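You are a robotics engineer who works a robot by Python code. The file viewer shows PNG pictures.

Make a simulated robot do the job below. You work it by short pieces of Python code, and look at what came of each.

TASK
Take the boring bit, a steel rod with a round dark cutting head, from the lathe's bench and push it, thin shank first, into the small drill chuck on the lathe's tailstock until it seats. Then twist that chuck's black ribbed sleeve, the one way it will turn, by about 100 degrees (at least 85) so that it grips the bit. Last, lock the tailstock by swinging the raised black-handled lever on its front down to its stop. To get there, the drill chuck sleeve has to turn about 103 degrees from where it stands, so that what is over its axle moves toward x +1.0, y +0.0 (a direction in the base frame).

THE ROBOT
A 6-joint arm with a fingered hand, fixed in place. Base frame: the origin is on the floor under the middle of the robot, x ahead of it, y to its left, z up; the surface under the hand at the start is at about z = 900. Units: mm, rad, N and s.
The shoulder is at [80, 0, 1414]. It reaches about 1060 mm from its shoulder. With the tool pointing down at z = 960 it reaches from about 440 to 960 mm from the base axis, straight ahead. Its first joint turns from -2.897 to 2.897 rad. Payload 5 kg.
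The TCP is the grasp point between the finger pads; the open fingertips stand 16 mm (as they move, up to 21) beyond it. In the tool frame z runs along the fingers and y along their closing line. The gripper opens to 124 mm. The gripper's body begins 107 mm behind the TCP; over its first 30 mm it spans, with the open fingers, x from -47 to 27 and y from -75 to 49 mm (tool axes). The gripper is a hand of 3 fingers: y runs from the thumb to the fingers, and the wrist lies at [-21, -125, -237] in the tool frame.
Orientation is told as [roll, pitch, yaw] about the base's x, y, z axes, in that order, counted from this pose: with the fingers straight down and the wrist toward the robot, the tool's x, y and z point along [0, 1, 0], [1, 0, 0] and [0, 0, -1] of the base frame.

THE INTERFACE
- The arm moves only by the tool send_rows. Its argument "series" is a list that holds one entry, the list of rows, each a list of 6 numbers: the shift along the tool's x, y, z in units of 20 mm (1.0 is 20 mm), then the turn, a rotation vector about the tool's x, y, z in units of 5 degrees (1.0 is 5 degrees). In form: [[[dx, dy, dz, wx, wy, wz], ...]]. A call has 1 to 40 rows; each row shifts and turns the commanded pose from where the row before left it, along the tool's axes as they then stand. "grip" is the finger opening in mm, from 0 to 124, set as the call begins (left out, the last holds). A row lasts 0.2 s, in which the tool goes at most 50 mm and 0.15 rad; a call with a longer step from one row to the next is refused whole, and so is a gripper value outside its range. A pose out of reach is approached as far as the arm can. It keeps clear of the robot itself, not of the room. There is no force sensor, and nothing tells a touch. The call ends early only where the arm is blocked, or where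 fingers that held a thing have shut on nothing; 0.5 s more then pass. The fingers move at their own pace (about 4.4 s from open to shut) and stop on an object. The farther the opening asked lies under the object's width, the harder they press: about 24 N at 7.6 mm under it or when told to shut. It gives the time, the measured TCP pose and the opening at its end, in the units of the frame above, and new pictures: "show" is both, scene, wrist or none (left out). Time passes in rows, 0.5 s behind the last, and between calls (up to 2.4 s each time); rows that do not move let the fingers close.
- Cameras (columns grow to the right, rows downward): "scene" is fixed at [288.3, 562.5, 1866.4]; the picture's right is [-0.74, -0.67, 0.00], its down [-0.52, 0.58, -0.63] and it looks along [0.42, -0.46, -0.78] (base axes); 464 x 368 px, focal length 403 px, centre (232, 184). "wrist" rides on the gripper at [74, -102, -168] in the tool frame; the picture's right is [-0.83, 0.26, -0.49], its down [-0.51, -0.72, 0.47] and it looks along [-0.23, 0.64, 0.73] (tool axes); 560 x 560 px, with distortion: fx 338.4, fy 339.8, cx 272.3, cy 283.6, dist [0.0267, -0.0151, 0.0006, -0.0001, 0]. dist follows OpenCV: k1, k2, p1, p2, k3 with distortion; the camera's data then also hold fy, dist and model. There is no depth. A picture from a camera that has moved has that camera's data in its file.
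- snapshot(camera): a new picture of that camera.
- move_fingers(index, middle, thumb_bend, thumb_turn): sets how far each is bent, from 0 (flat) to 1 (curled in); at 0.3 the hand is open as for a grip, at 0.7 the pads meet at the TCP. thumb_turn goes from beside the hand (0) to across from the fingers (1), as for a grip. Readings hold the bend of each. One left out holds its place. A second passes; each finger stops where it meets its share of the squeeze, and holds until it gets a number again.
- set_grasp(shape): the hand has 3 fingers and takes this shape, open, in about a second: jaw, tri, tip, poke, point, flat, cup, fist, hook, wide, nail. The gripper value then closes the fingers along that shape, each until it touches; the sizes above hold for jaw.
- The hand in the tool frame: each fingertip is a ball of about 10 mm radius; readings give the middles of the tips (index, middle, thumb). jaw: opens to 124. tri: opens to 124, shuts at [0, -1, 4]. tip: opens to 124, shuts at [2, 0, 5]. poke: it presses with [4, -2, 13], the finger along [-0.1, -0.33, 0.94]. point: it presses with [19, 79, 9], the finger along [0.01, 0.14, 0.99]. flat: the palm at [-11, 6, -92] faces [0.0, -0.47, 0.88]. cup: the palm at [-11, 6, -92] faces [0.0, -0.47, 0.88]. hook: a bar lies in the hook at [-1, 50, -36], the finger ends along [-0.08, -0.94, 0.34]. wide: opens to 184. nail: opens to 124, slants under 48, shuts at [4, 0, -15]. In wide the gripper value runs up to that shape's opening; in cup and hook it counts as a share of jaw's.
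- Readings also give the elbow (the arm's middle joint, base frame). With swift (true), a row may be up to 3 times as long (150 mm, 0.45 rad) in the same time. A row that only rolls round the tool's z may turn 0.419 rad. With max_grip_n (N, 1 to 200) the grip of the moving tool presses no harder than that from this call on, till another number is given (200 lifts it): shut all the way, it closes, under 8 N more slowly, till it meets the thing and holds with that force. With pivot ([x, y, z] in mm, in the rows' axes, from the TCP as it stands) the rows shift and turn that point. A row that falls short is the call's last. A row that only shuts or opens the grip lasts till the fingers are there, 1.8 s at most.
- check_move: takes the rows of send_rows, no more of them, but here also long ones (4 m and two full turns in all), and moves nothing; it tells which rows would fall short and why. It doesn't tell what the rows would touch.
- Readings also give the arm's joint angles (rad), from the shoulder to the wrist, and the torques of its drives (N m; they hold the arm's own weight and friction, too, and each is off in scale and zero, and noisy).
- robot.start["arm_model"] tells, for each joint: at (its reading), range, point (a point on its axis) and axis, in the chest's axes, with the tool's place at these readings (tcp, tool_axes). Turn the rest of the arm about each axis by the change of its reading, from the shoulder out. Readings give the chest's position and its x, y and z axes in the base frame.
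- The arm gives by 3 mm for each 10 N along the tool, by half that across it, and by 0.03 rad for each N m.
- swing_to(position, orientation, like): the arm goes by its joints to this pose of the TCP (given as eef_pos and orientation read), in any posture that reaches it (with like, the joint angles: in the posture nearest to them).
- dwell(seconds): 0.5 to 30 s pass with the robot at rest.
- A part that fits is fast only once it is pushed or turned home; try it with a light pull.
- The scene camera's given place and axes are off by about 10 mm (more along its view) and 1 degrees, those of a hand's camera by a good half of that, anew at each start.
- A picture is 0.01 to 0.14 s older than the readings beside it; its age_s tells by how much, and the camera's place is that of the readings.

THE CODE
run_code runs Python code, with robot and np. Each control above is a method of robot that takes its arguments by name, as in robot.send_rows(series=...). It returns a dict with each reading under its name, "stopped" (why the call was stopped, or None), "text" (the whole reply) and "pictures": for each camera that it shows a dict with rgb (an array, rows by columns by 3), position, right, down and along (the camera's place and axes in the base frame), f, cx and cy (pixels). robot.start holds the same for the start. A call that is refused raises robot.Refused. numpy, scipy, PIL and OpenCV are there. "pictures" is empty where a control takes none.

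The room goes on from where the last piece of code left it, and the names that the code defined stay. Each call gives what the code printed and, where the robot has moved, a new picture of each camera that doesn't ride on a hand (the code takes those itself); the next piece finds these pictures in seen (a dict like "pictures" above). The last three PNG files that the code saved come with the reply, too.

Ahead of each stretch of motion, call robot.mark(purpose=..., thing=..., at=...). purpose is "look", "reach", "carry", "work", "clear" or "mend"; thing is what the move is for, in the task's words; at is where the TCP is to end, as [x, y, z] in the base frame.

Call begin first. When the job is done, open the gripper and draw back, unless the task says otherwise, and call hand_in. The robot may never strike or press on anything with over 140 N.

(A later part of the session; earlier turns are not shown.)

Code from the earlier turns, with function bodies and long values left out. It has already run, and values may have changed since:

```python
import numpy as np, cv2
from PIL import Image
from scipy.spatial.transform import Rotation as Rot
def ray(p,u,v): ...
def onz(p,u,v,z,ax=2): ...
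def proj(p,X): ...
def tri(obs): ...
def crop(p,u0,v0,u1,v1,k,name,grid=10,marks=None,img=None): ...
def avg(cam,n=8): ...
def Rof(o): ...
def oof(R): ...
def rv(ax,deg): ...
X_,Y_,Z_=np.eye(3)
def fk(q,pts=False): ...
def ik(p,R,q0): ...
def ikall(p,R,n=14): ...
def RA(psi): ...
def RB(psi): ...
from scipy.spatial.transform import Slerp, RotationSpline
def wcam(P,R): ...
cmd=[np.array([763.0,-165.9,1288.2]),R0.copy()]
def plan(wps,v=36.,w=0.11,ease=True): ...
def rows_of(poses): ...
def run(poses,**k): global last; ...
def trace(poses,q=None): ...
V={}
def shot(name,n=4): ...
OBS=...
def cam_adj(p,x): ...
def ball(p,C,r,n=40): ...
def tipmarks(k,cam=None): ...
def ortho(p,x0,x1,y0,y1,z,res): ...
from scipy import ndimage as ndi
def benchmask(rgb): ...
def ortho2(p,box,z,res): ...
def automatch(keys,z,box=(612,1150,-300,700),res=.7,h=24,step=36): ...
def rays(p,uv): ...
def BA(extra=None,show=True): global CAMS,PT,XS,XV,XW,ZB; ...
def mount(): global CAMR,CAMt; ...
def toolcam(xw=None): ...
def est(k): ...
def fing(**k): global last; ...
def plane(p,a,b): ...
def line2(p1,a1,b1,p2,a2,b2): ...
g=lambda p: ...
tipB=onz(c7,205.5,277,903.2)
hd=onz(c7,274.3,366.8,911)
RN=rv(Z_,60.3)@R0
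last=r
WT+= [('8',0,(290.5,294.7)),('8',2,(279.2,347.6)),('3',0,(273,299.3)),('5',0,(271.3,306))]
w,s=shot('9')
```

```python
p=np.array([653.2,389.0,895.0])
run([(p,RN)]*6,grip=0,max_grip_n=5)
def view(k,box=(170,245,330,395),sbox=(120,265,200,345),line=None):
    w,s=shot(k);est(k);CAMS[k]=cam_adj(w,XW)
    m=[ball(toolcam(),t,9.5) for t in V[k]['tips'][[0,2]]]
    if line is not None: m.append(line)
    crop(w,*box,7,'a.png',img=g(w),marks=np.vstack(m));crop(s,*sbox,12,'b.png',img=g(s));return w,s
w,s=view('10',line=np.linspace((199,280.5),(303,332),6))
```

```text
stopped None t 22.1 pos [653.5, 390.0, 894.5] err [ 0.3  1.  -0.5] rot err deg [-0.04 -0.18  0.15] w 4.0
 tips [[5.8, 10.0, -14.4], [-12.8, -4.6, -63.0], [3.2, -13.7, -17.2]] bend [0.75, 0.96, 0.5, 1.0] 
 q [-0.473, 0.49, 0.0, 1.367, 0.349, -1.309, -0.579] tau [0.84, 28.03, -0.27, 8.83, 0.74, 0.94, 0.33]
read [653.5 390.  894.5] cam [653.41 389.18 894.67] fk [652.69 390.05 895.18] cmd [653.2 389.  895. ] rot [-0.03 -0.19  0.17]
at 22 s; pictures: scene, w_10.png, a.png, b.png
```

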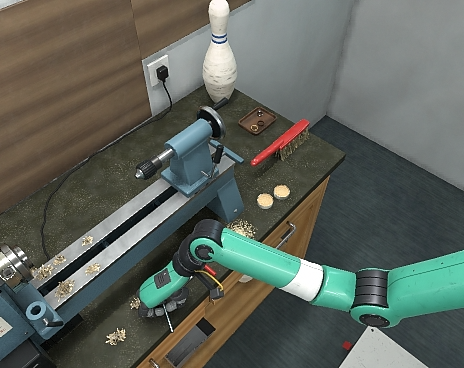

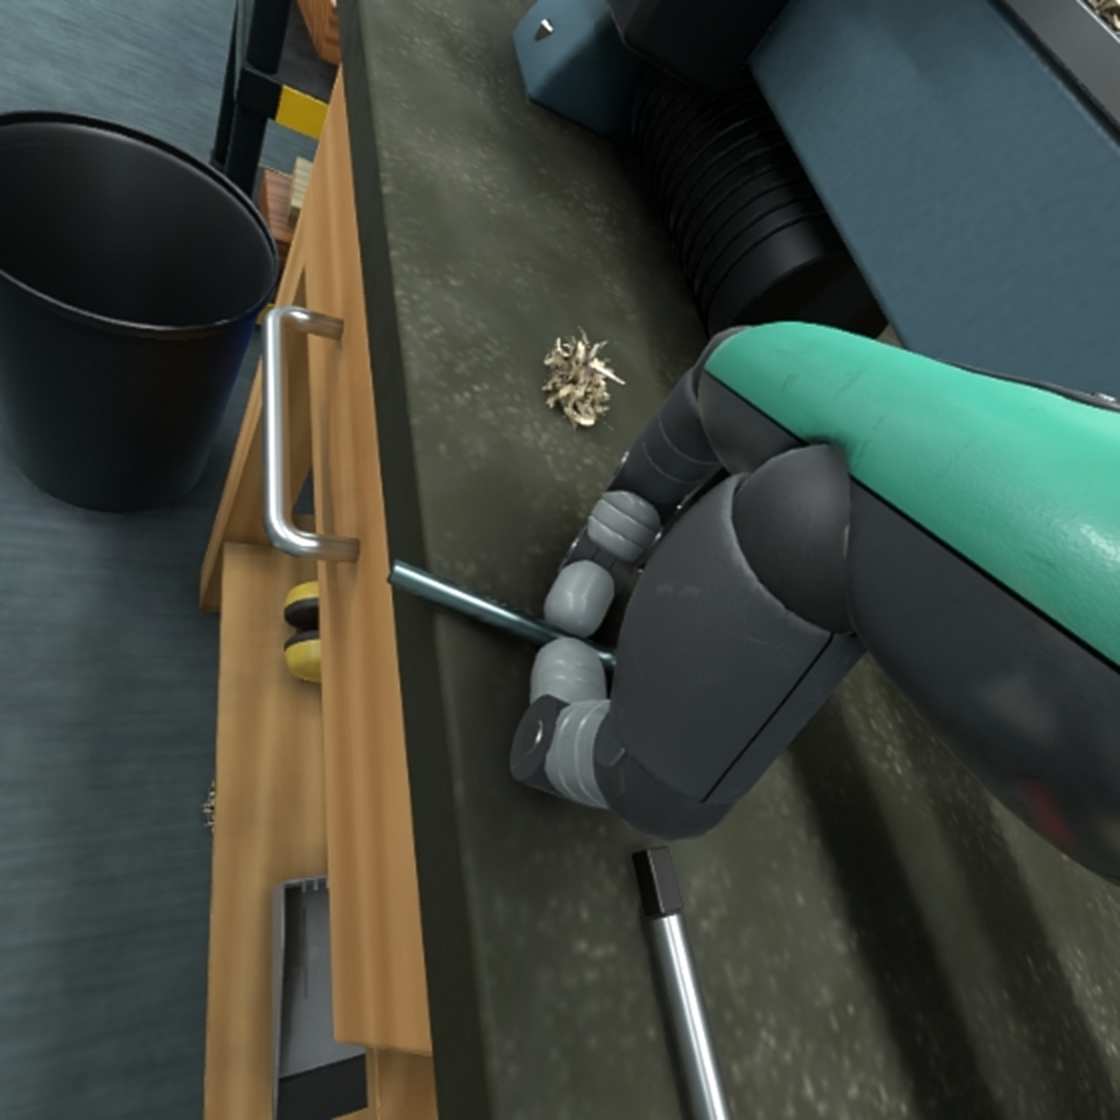

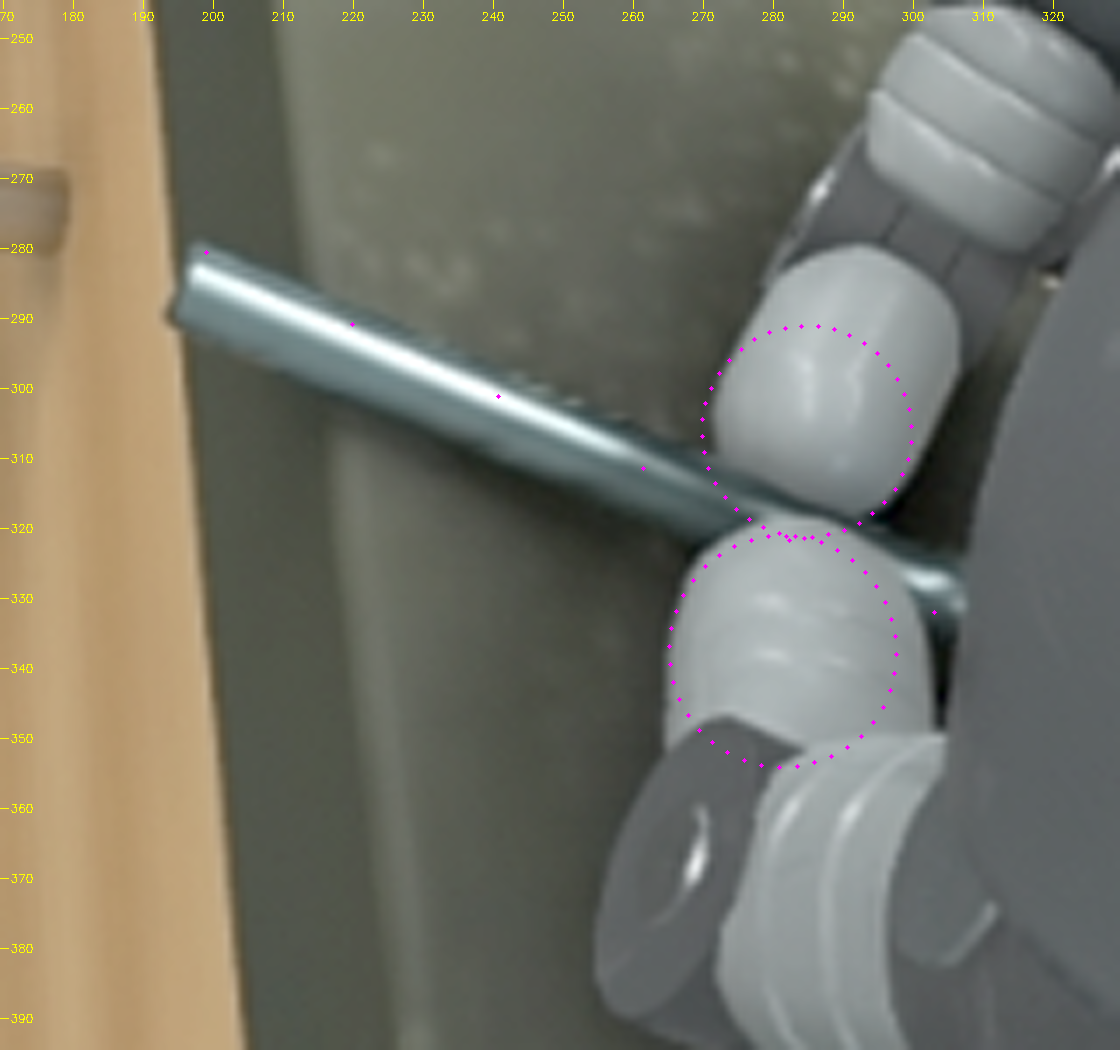

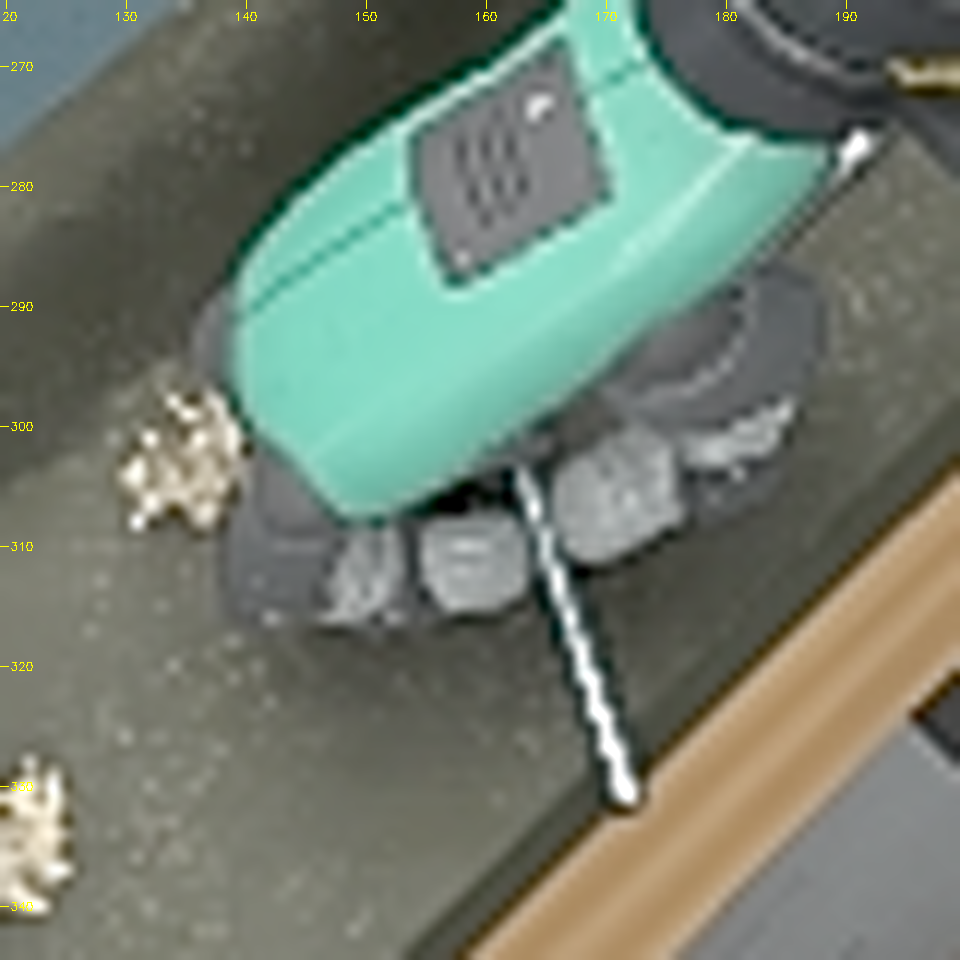

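```python
robot.mark(purpose='carry',thing='boring bit',at=[815,360,1200])
p0=cmd[0].copy()
run([(p0+[0,0,3],RN),(p0+[0,0,8],RN),(p0+[0,0,13],RN)])
w,s=view('11',line=np.linspace((196.3,285),(303,329.5),6))
```

```text
stopped None t 23.1 pos [651.8, 390.0, 907.3] err [-1.4  1.  -0.7] rot err deg [-0.01 -0.26  0.03] w 3.5
 tips [[5.8, 10.0, -14.4], [-12.9, -4.5, -68.0], [3.2, -13.7, -17.2]] bend [0.75, 0.99, 0.5, 1.0] 
 q [-0.475, 0.496, 0.0, 1.395, 0.344, -1.34, -0.565] tau [0.61, 29.06, 0.16, 8.23, 0.89, 1.02, 0.24]
read [651.8 390.  907.3] cam [652.31 388.83 907.3 ] fk [652.03 390.76 908.86] cmd [653.2 389.  908. ] rot [-0.04 -0.2   0.11]
at 23 s; pictures: scene, w_11.png, a.png, b.png
```

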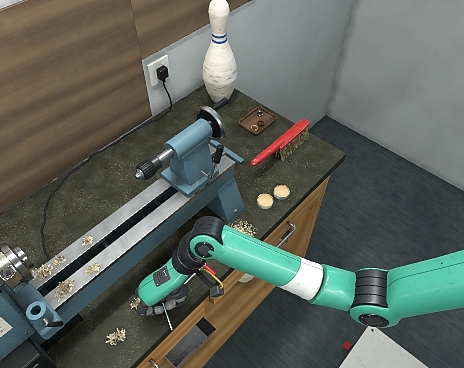

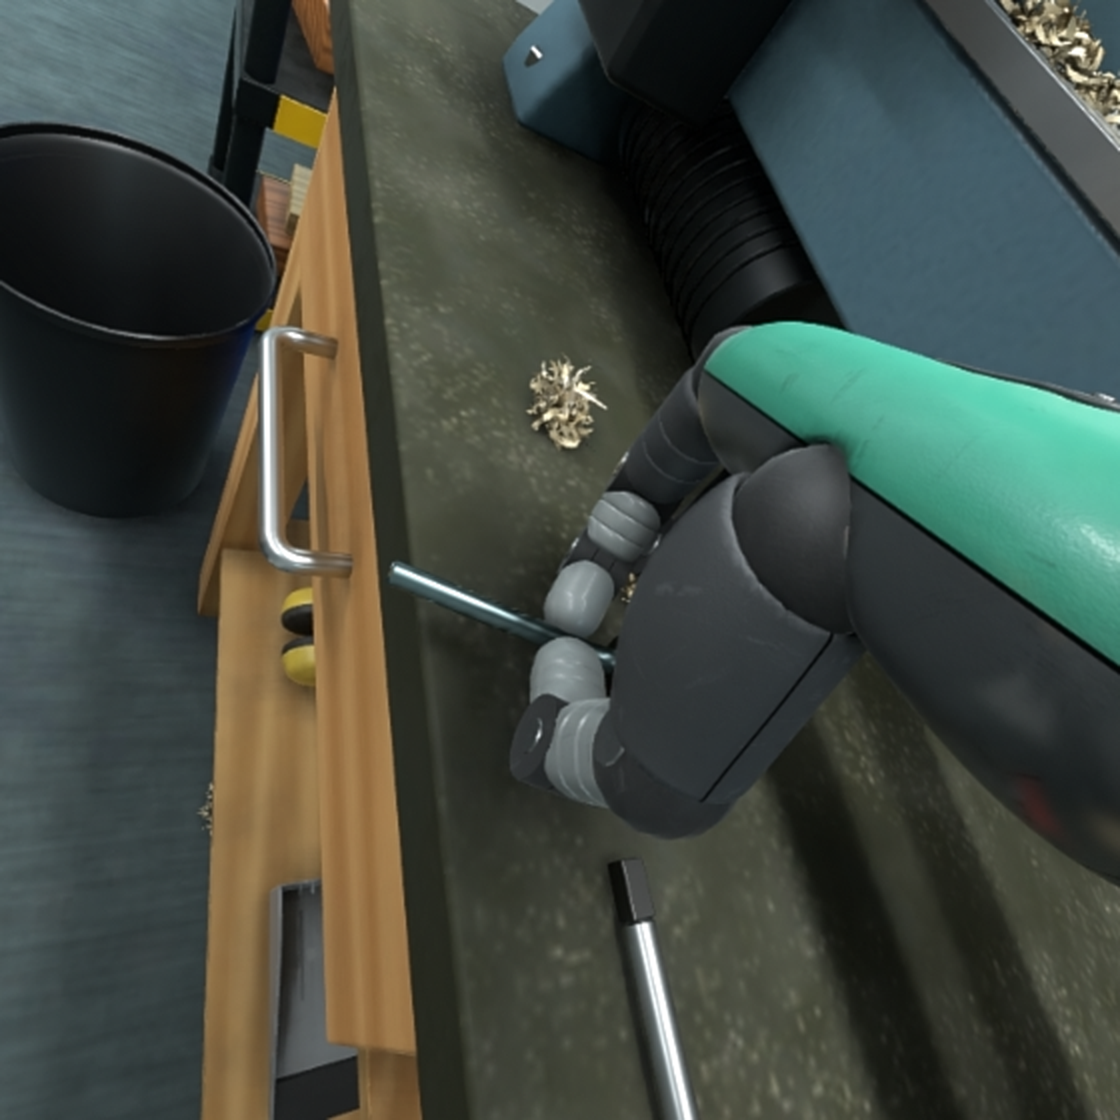

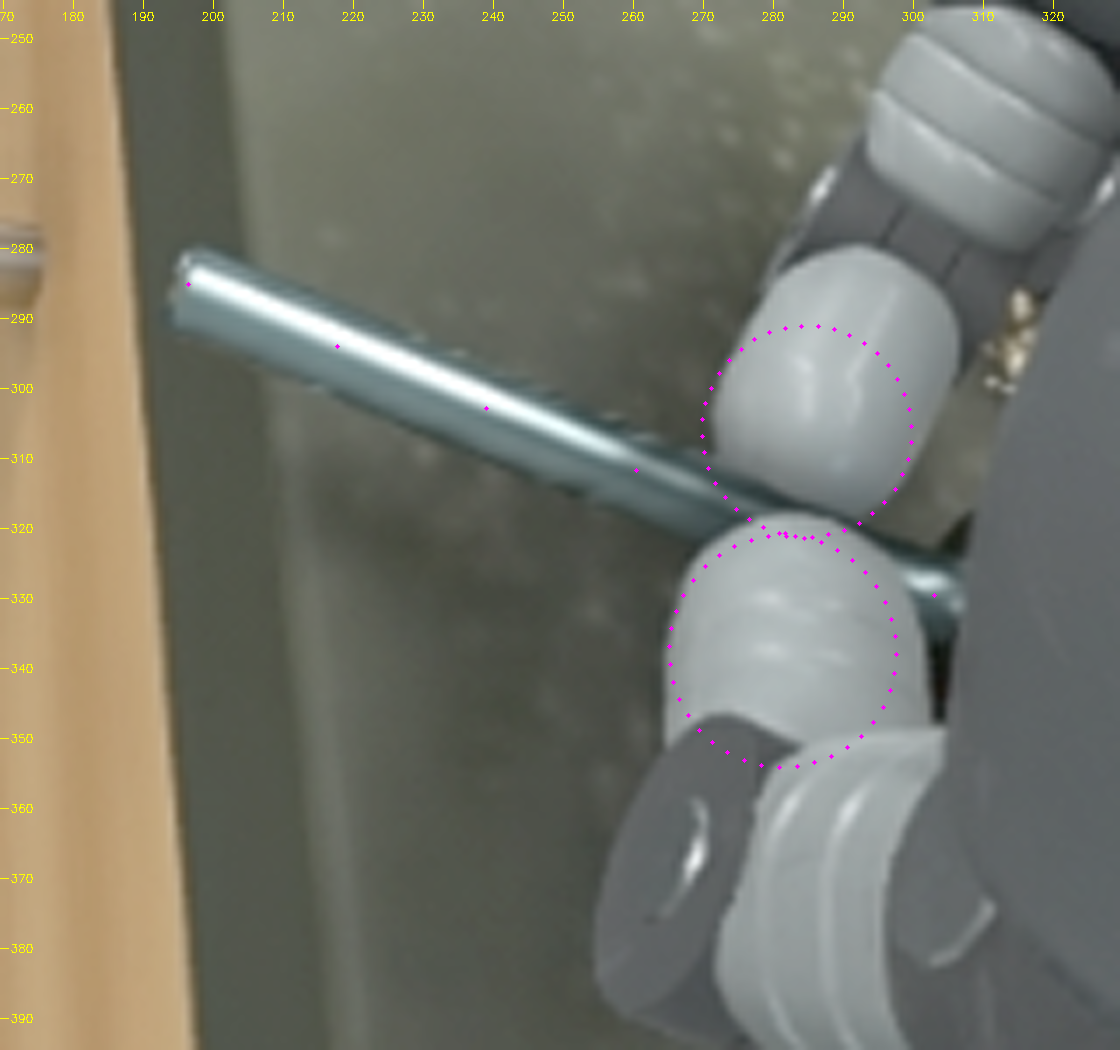

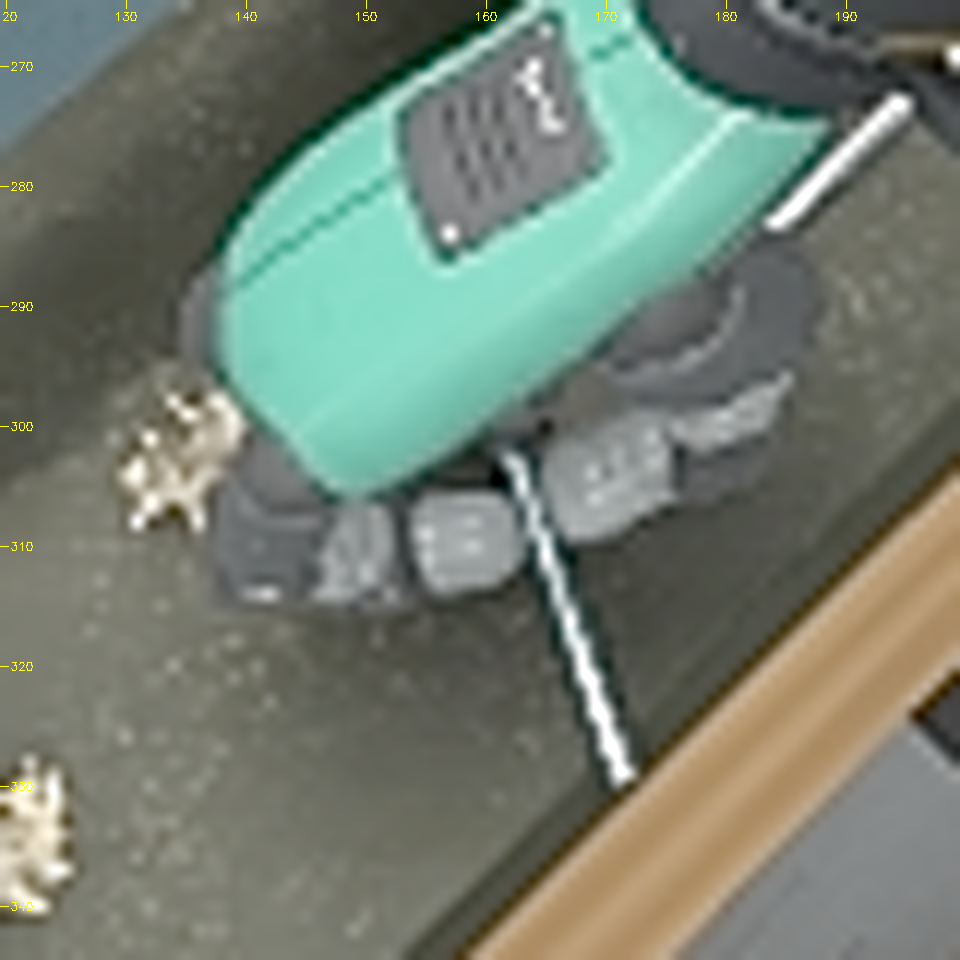

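```python
def handpose(k):
    c=CAMS[k];t=toolcam();M=np.c_[c['right'],c['down'],c['along']]@np.c_[t['right'],t['down'],t['along']].T
    return c['position']-M@t['position'],M
L=line2(CAMS['11'],(195.5,285.5),(303,329.7),CAMS['s'],(171.3,329.3),(162.6,303.5))
Ph,Rh=handpose('11');Lt=(L-Ph)@Rh;print(Ph,L,Lt)
L=line2(CAMS['10'],(196.3,285),(303,329.7),CAMS['s'],(171.8,330.8),(163.3,305))
Ph,Rh=handpose('10');print(Ph,L,(L-Ph)@Rh)
bt=Lt[0].copy();bd=(Lt[0]-Lt[1])/np.linalg.norm(Lt[0]-Lt[1]);print(bt,bd)
def align(a,b):
    a=a/np.linalg.norm(a);b=b/np.linalg.norm(b);c=np.cross(a,b);return Rot.from_rotvec(c/max(np.linalg.norm(c),1e-12)*np.arccos(np.clip(a@b,-1,1))).as_matrix()
def inspose(tip,psi,axis=-Y_):
    R=align(-Y_,axis)@RB(psi)@align(bd,X_);return np.array(tip)-R@bt,R
NOSE=np.array([801.,292.3,1205.])
BOX={'bench':((608,-370,860),(1200,950,900)),'bed':((748,30,1005),(852,800,1077)),'foot':((705,30,900),(895,100,1015)),'tbase':((750,80,1077),(850,196,1100)),'tbody':((762,80,1100),(840,196,1235)),'chuck':((778,196,1182),(824,278,1228)),'nose':((791,278,1195),(811,292,1215)),'wheel':((745,55,1150),(857,75,1262)),'lever':((718,98,1120),(762,145,1216)),'banjo':((660,570,1077),(880,660,1180))}
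HS=[((0,62,-35),16),((-22,62,-55),16),((0,50,-90),24),((-22,50,-90),22),((-10,0,-115),38),((-10,-45,-140),38),((5,-55,-70),24),((3,-50,-25),14),((-20,-85,-180),45),((-21,-125,-237),52),((72,-115,-178),30)]
def clear(poses,q=None,extra=(),every=1,skip=()):
    q=np.array(last['joint angles'] if q is None else q)
    for i,(p,R) in enumerate(poses):
        q2,e=ik(p,R,q);dq=np.abs(q2-q).max();q=q2;J=fk(q,True)[2]
        S=[(p+R@np.array(c),r,'h%d'%j) for j,(c,r) in enumerate(HS+list(extra))]+[(J[3]+(J[5]-J[3])*t,55,'arm') for t in np.linspace(0,1,8)]
        m=min((np.linalg.norm(c-np.clip(c,*b))-r,n,k) for c,r,n in S for k,b in BOX.items() if k not in skip)
        if i%every==0 or i==len(poses)-1: print(i,p.round(0),q,'e%.1f dq%.2f'%(e,dq),'clear %.0f %s %s'%m)
    return q
bitS=[(bt,5),(bt-bd*40,5),(bt-bd*80,13)]
G1=inspose(NOSE+[0,30,0],20);print(G1[0],oof(G1[1]))
Rm=Slerp([0,1],Rot.from_matrix([RN,G1[1]]))
wp=[((665,390,990),Rm(.18).as_matrix()),((700,388,1150),Rm(.68).as_matrix()),G1]
ps=plan(wp,v=30,w=.1);clear(ps,extra=bitS,every=2);print(len(ps),robot.check_move(series=[rows_of(ps)])['text'])
```

```text
[652.13 388.79 907.17] [[597.88 414.92 912.35]
 [663.69 385.41 919.61]] [[ 60.07  -4.03  -5.36]
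 [-11.76   2.76 -12.41]]
[653.49 389.1  894.71] [[598.9  414.38 901.97]
 [663.41 384.92 909.15]] [[ 59.93  -4.9   -7.5 ]
 [-10.75   1.26 -14.39]]
[60.07 -4.03 -5.36] [ 0.99 -0.09  0.1 ]
[ 812.06  381.67 1202.66] [-0.16  1.21  2.87]
0 [654. 389. 915.] [-0.47  0.51  0.    1.4   0.34 -1.36 -0.58] e0.0 dq0.02 clear 15 h13 bench
2 [659. 390. 952.] [-0.5   0.57  0.    1.41  0.29 -1.48 -0.69] e0.0 dq0.07 clear 34 h1 bed
4 [665. 390. 991.] [-0.53  0.65  0.    1.41  0.23 -1.6  -0.83] e0.0 dq0.07 clear 40 h1 bed
6 [ 671.  390. 1025.] [-0.55  0.71  0.    1.41  0.17 -1.69 -0.98] e0.0 dq0.08 clear 48 h1 bed
8 [ 675.  390. 1058.] [-0.59  0.77  0.    1.4   0.1  -1.78 -1.14] e0.0 dq0.08 clear 46 h13 bed
10 [ 680.  389. 1089.] [-0.62  0.82  0.    1.4   0.03 -1.84 -1.32] e0.0 dq0.09 clear 50 h13 bed
12 [ 687.  389. 1116.] [-0.64  0.85  0.    1.39 -0.05 -1.89 -1.5 ] e0.0 dq0.09 clear 63 h13 bed
14 [ 695.  388. 1140.] [-0.67  0.88  0.    1.39 -0.13 -1.92 -1.69] e0.0 dq0.10 clear 78 h13 bed
16 [ 708.  388. 1160.] [-0.69  0.9   0.    1.38 -0.21 -1.92 -1.89] e0.0 dq0.10 clear 88 h0 bed
18 [ 735.  386. 1177.] [-0.68  0.93  0.    1.34 -0.27 -1.88 -2.09] e0.0 dq0.10 clear 76 h0 bed
20 [ 771.  384. 1191.] [-0.67  0.96  0.    1.28 -0.32 -1.81 -2.3 ] e0.0 dq0.10 clear 49 h11 nose
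22 [ 806.  382. 1201.] [-0.65  0.99  0.    1.21 -0.35 -1.73 -2.47] e0.0 dq0.07 clear 26 h11 nose
23 [ 812.  382. 1203.] [-0.64  1.    0.    1.19 -0.35 -1.71 -2.5 ] e0.0 dq0.03 clear 25 h11 nose
24 every row is in reach
fingertips at the last pose, as now bent (base frame): [[794.0, 378.0, 1197.0], [752.0, 401.0, 1230.0], [800.0, 379.0, 1220.0]]
at 23 s; pictures: scene
```

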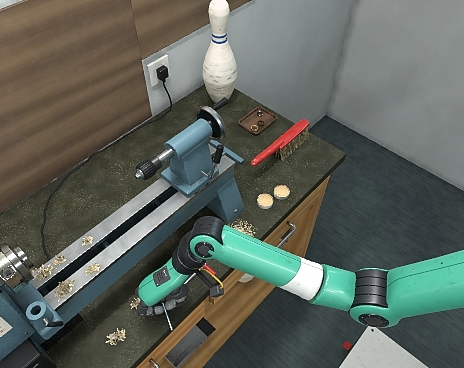

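```python
bt=np.array([60,-4.7,-7.2]);bd=np.array([.991,-.09,.097]);bd/=np.linalg.norm(bd)
G1=inspose(NOSE+[0,32,0],25)
Rm=Slerp([0,1],Rot.from_matrix([RN,G1[1]]))
wp=[((668,390,990),Rm(.18).as_matrix()),((702,390,1150),Rm(.68).as_matrix()),G1]
ps=plan(wp,v=30,w=.1);ck=robot.check_move(series=[rows_of(ps)])['text'];print(ck)
robot.mark(purpose='carry',thing='boring bit',at=[round(float(x)) for x in G1[0]])
if 'every row' in ck:
    run(ps)
    w,s=view('12',box=(170,245,330,395),sbox=(90,140,180,230),line=np.linspace((195.5,285.5),(303,329.7),6))
```

```text
every row is in reach
fingertips at the last pose, as now bent (base frame): [[795.0, 380.0, 1196.0], [756.0, 402.0, 1232.0], [803.0, 381.0, 1218.0]]
stopped None t 28.2 pos [813.0, 383.8, 1199.7] err [-0.08  0.3  -0.43] rot err deg [-0.08  0.14 -0.45] w 3.7
 tips [[5.8, 10.0, -14.4], [-12.9, -4.5, -68.0], [3.2, -13.7, -17.2]] bend [0.75, 0.99, 0.5, 1.0] 
 q [-0.628, 1.059, 0.0, 1.093, -0.305, -1.756, -2.487] tau [0.36, 36.08, 0.27, 7.77, -0.74, 0.61, 0.08]
read [ 813.   383.8 1199.7] cam [ 812.25  383.14 1199.62] fk [ 813.18  383.3  1199.4 ] cmd [ 813.08  383.5  1200.13] rot [-0.04  0.13 -0.38]
at 28 s; pictures: scene, w_12.png, a.png, b.png
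```

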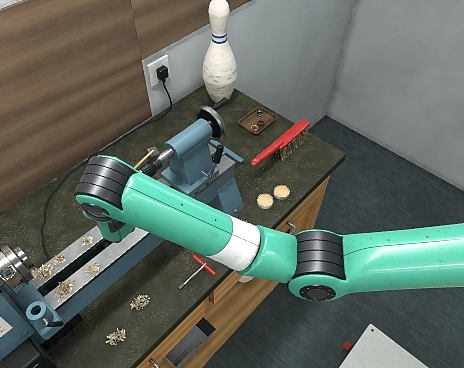

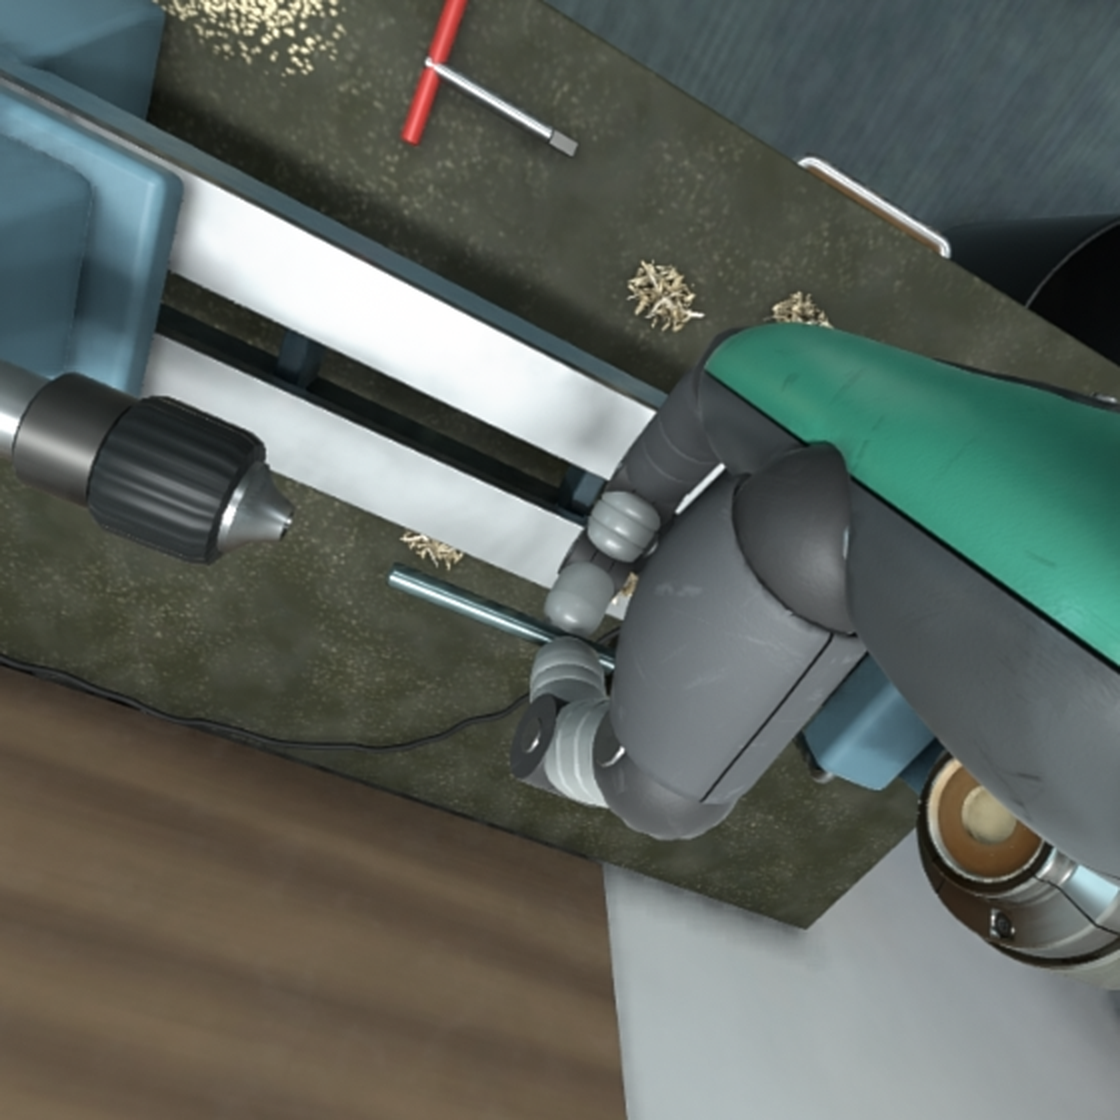

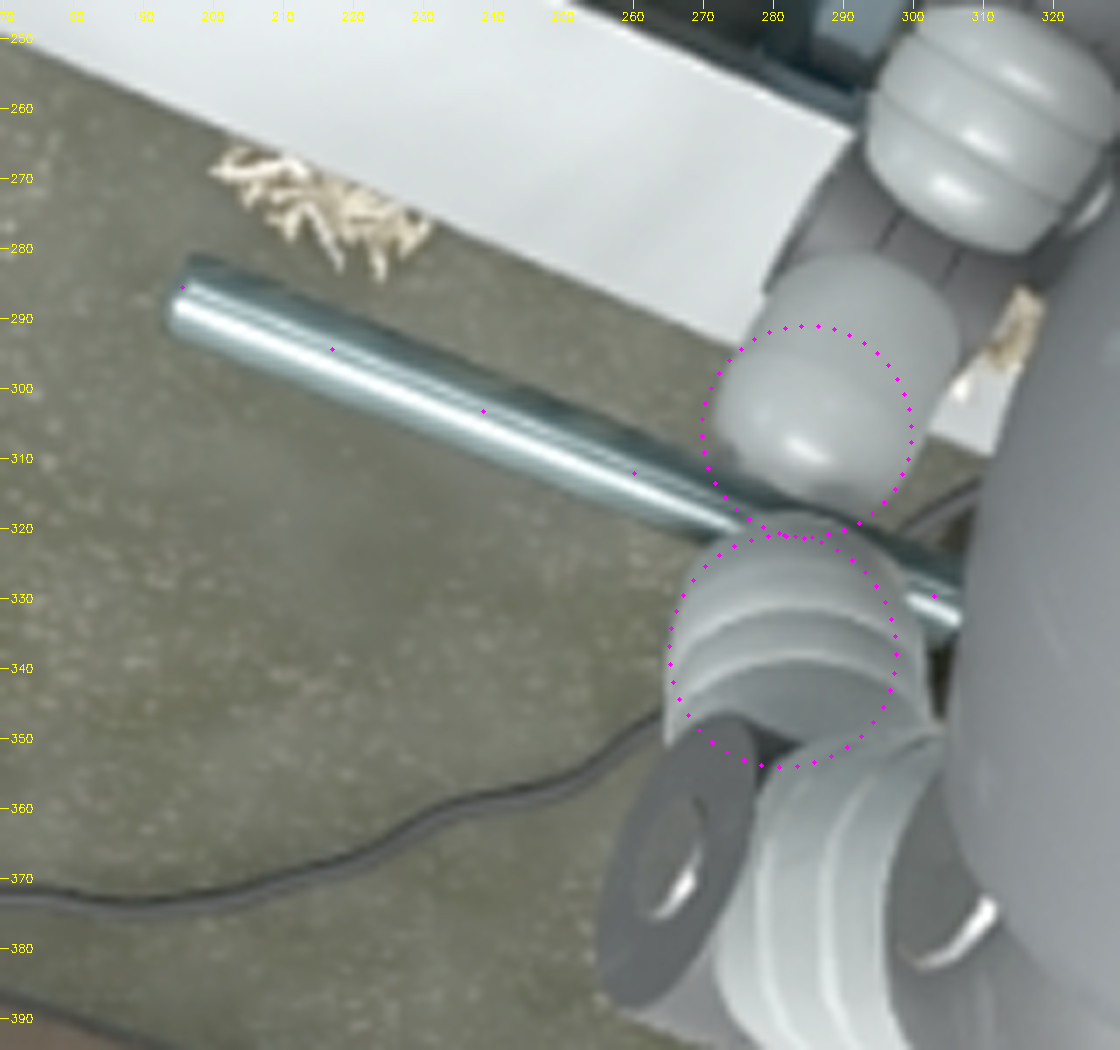

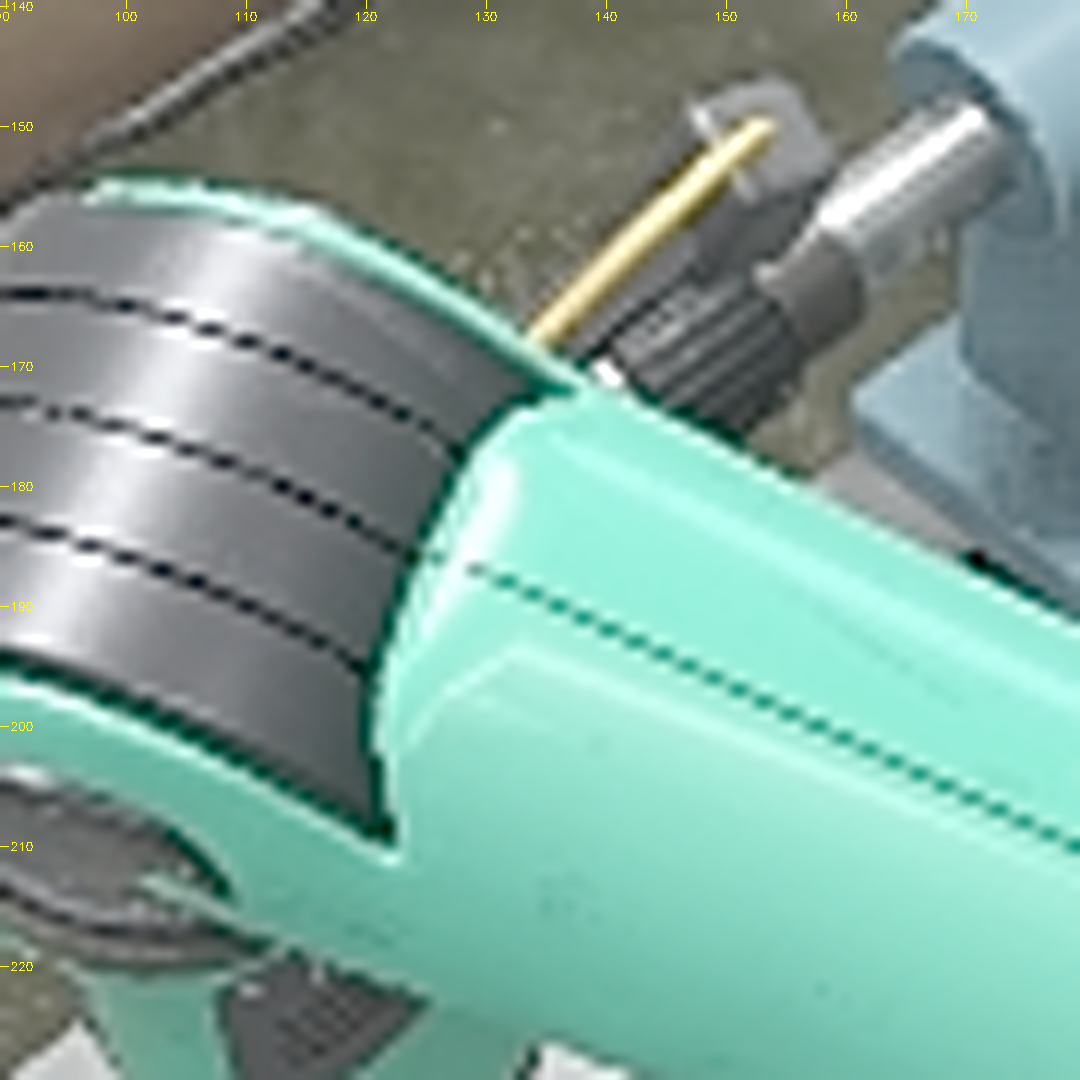

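```python
w12=V['12']['w']
crop(w12,0,170,215,310,6,'a.png',marks=proj(CAMS['12'],[NOSE+[0,y,0] for y in range(-70,40,10)]))
crop(w12,100,225,160,285,16,'b.png')
crop(w12,190,10,300,90,9,'c.png',marks=proj(CAMS['12'],[PT[k] for k in ('k1','k2','keyx','red1')]))
print(CAMS['12']['position'])
```

```text
[ 695.88  320.45 1378.68]
at 28 s; pictures: a.png, b.png, c.png
```

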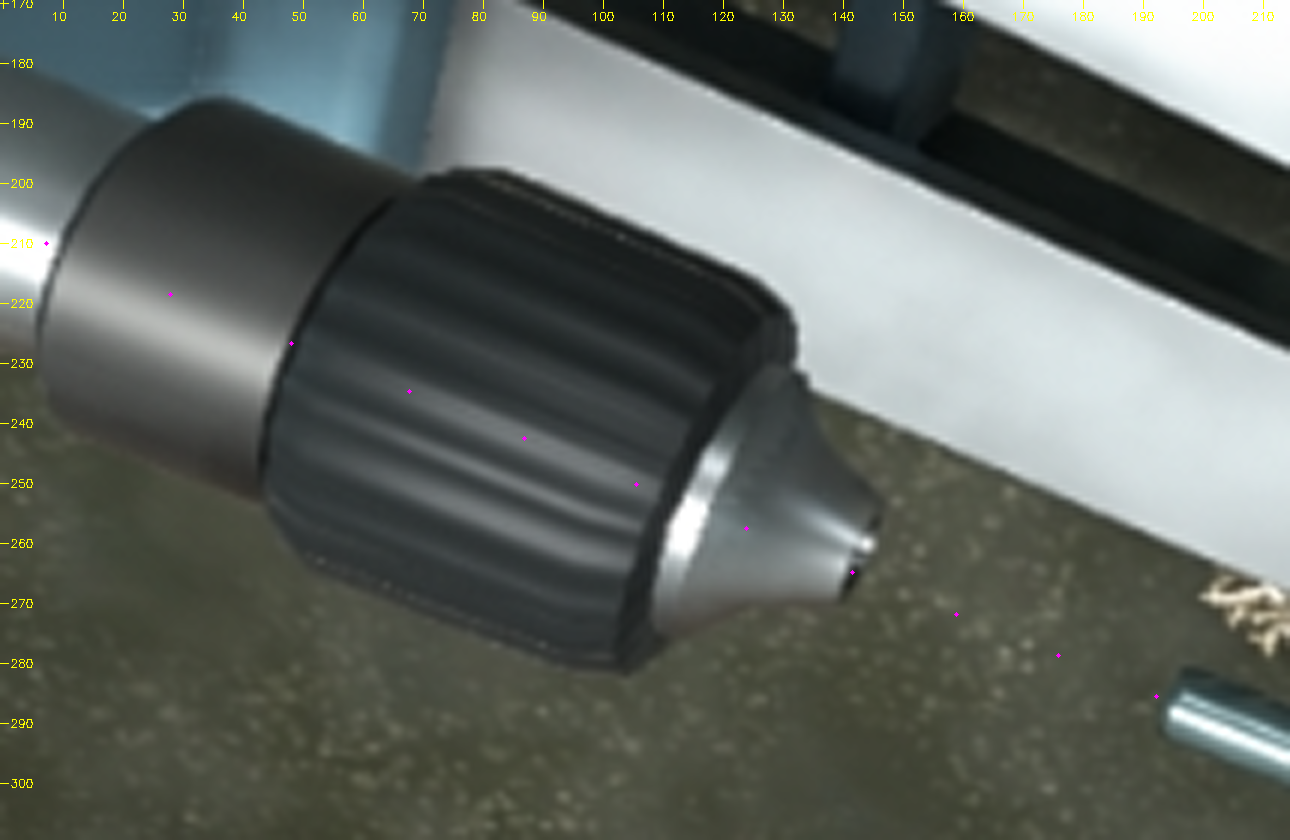

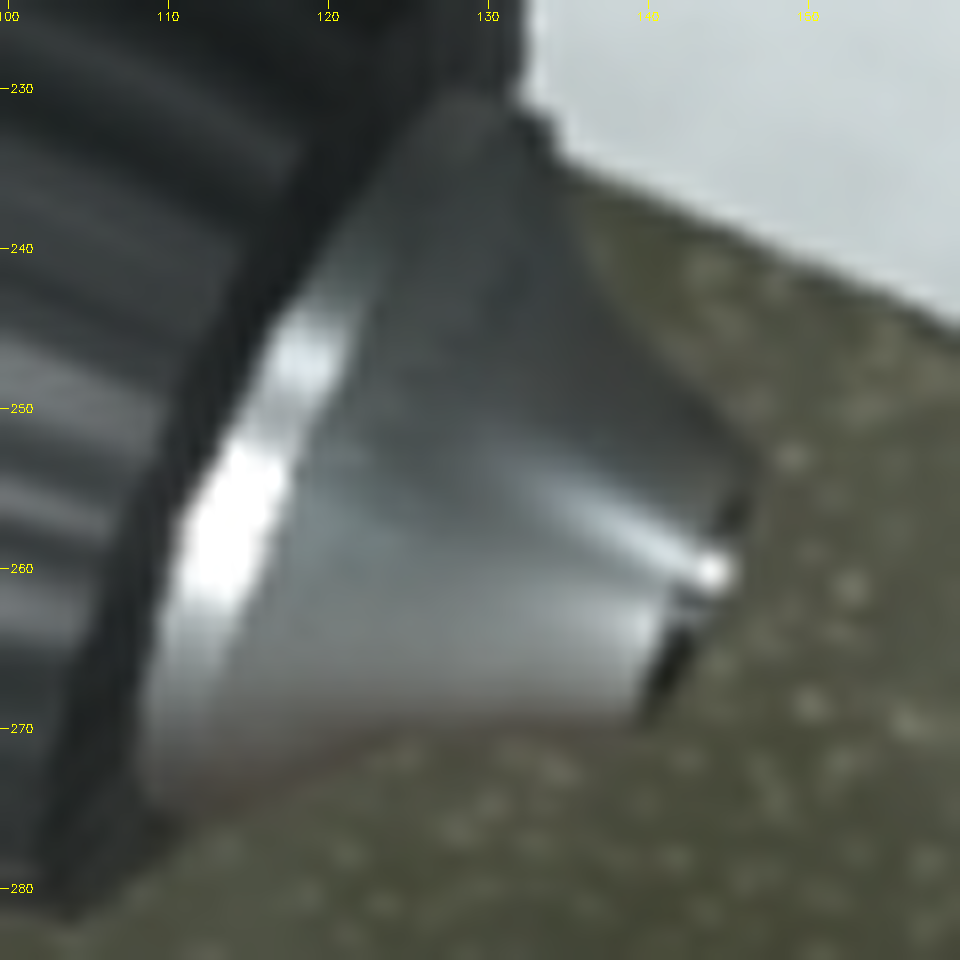

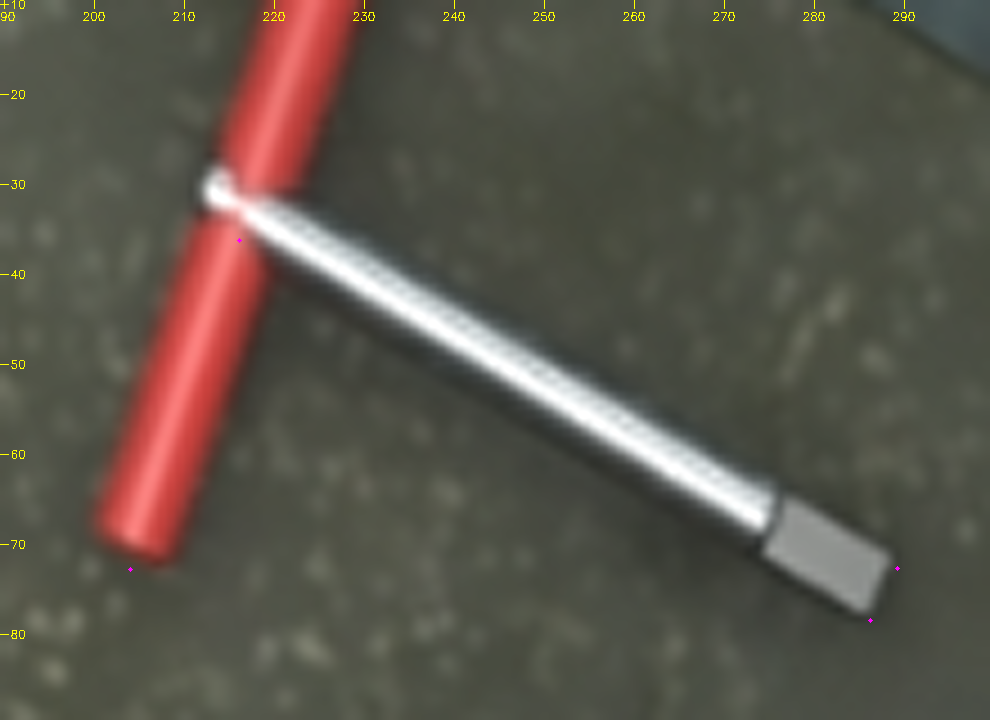

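```python
def unwrap(p,A,d,s0,s1,hw,res=.1,img=None):
    A=np.array(A,float);n=np.cross(d,A-p['position']);n/=np.linalg.norm(n)
    ss=np.arange(s0,s1,res);ll=np.arange(-hw,hw+1e-6,res)
    G=A+ss[None,:,None]*d+ll[:,None,None]*n
    uv=proj(p,G.reshape(-1,3)).reshape(len(ll),len(ss),2)
    im=(p['rgb'] if img is None else img).astype(float)
    U=np.stack([ndi.map_coordinates(im[...,c],[uv[...,1],uv[...,0]],order=3,mode='nearest') for c in range(3)],-1)
    return U,ss,ll,n
def mids(p,A,d,segs,img=None,tol=2.5,pr=True):
    out=[]
    for s0,s1,r in segs:
        U,ss,ll,n=unwrap(p,A,d,s0,s1,r+tol+2,img=img);pf=U.mean(1);gr=np.linalg.norm(np.gradient(pf,axis=0),axis=1);e=[]
        for sg in (-1,1):
            m=np.abs(ll-sg*r)<tol;i=np.argmax(gr*m);k=(np.abs(ll-ll[i])<1.2*np.linalg.norm(A-p['position'])/p['f']);wg=np.maximum(gr-.5*gr[i],0)*k;e.append((wg*ll).sum()/wg.sum())
        X=np.array(A)+d*(s0+s1)/2+n*(e[0]+e[1])/2;out.append((proj(p,X)[0],(e[0]+e[1])/2,(e[1]-e[0])/2))
        if pr: print('  seg',s0,s1,'mid %.2f r %.2f'%out[-1][1:],'n',n)
    return out
def sheet(items,name):
    rows=[]
    for U,ss,ll,n in items:
        a=(255*(np.clip(U,0,255)/255)**.65).astype(np.uint8).copy();a[len(ll)//2,::6]=(255,0,255)
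        for s in range(int(np.ceil(ss[0]/10))*10,int(ss[-1])+1,10):
            x=int((s-ss[0])/(ss[1]-ss[0]));cv2.line(a,(x,0),(x,8),(255,255,0),1);cv2.putText(a,str(s),(x-10,20),0,.4,(255,255,0),1)
        rows.append(a)
    Image.fromarray(np.vstack(rows)).save(name)
OBS['nose']={'2':(448.8,139.6),'12':(143.2,261.4)}
OBS['k1']['12']=(288.4,71.4);OBS['k2']['12']=(285.8,77.6);OBS['keyx']['12']=(217,32.3)
mount();automatch(['8','9','3','4','7','2','12','0','1','s'],900);BA(show=False);print(PT['nose'])
sheet([unwrap(CAMS[k],PT['nose'],Y_,-130,50,27,.18) for k in ('12','1','2','s')],'a.png')
```

```text
mount [  72.9  -102.26 -167.06] [[71.8, -101.6, -165.5], [72.3, -102.3, -166.2], [72.9, -102.9, -167.0], [74.9, -102.4, -166.1], [71.8, -101.8, -167.9], [74.5, -103.0, -167.6], [73.0, -102.9, -168.1], [73.2, -101.3, -167.3], [72.3, -101.7, -167.0], [72.7, -101.8, -167.3], [72.6, -103.0, -167.1], [71.7, -102.9, -167.1], [74.0, -101.9, -167.4]]
{('0', 's'): 28, ('2', 's'): 10, ('8', '9', '3', '4', '7', '2', '12', 's'): 1, ('8', '3', '4', '7', '2', '12', 's'): 1, ('3', '7', '2', '12', 's'): 2, ('8', '3', '2', '12', 's'): 1, ('8', '9', '2', '12', 's'): 4, ('8', '9', '12', 's'): 1, ('8', '9', '12'): 1, ('8', '9', '7', '12'): 1, ('8', '9', '3', '4', '7', '12'): 1, ('8', '9', '3', '4', '7'): 3, ('1', 's'): 8, ('3', '2', '12', 's'): 2, ('8', '2', '12', 's'): 4, ('8', '9'): 14, ('8', '9', '7'): 1, ('8', '9', '4', '7'): 1, ('2', '12'): 1, ('12', 's'): 49, ('3', '4', '7', '2', '12', 's'): 2, ('8', '2'): 3, ('8', '9', '2', 's'): 4, ('8', '9', '2'): 9, ('0', '1', 's'): 11, ('2', '12', '1', 's'): 2, ('12', '1', 's'): 2, ('3', '2', '12'): 1, ('7', '2', '12'): 1, ('2', '1', 's'): 2, ('0', '1'): 24, ('8', '2', 's'): 2, ('3', '4', '7', '2', 's'): 2, ('4', '7', '2', 's'): 1, ('8', '1'): 1,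 ('3', '4', '7', '2'): 13, ('4', '7', '2'): 1, ('9', '3', '4', '7', '2'): 1, ('8', '3', '4', '7'): 1, ('3', '4', '7'): 5, ('3', '7'): 1, ('8', '4'): 1, ('2', '1'): 1, ('2', '0', '1', 's'): 5, ('2', '0', '1'): 1, ('12', '0'): 3, ('12', '0', 's'): 13}
scene [ 2.56  1.69 -6.59 -0.28  0.44 -0.51] [1.35 1.33 1.08 0.07 0.07 0.05] 
wrist [  1.27   9.78 -15.58  -0.3    0.21  -0.05] [0.3  0.38 0.68 0.05 0.05 0.06] cost 108.39178900569799 1427 bench 900.0371161348662 0.916664756529522
[[-0.42 -0.35 -0.34 -0.04 -0.05  0.06]
 [-0.01  0.16 -0.68  0.07 -0.01 -0.04]
 [ 0.64  0.32  0.34 -0.07 -0.01 -0.06]
 [ 1.69  0.38  0.04 -0.06 -0.02 -0.01]
 [-0.81 -0.06  0.47  0.06  0.02  0.05]
 [ 0.07  0.24  0.01 -0.02  0.01 -0.01]
 [-0.    0.   -0.   -0.    0.    0.  ]
 [-0.95 -0.11 -0.63  0.02  0.04 -0.02]
 [-0.45  0.36 -0.35 -0.04  0.02 -0.03]
 [ 0.18 -0.43  0.55  0.08 -0.02  0.03]
 [ 0.    0.    0.    0.   -0.    0.  ]
 [-0.   -0.    0.   -0.   -0.   -0.  ]
 [ 0.12  0.44  0.17 -0.08  0.04  0.03]]
[ 799.17  292.87 1205.11]
at 28 s; pictures: a.png
```

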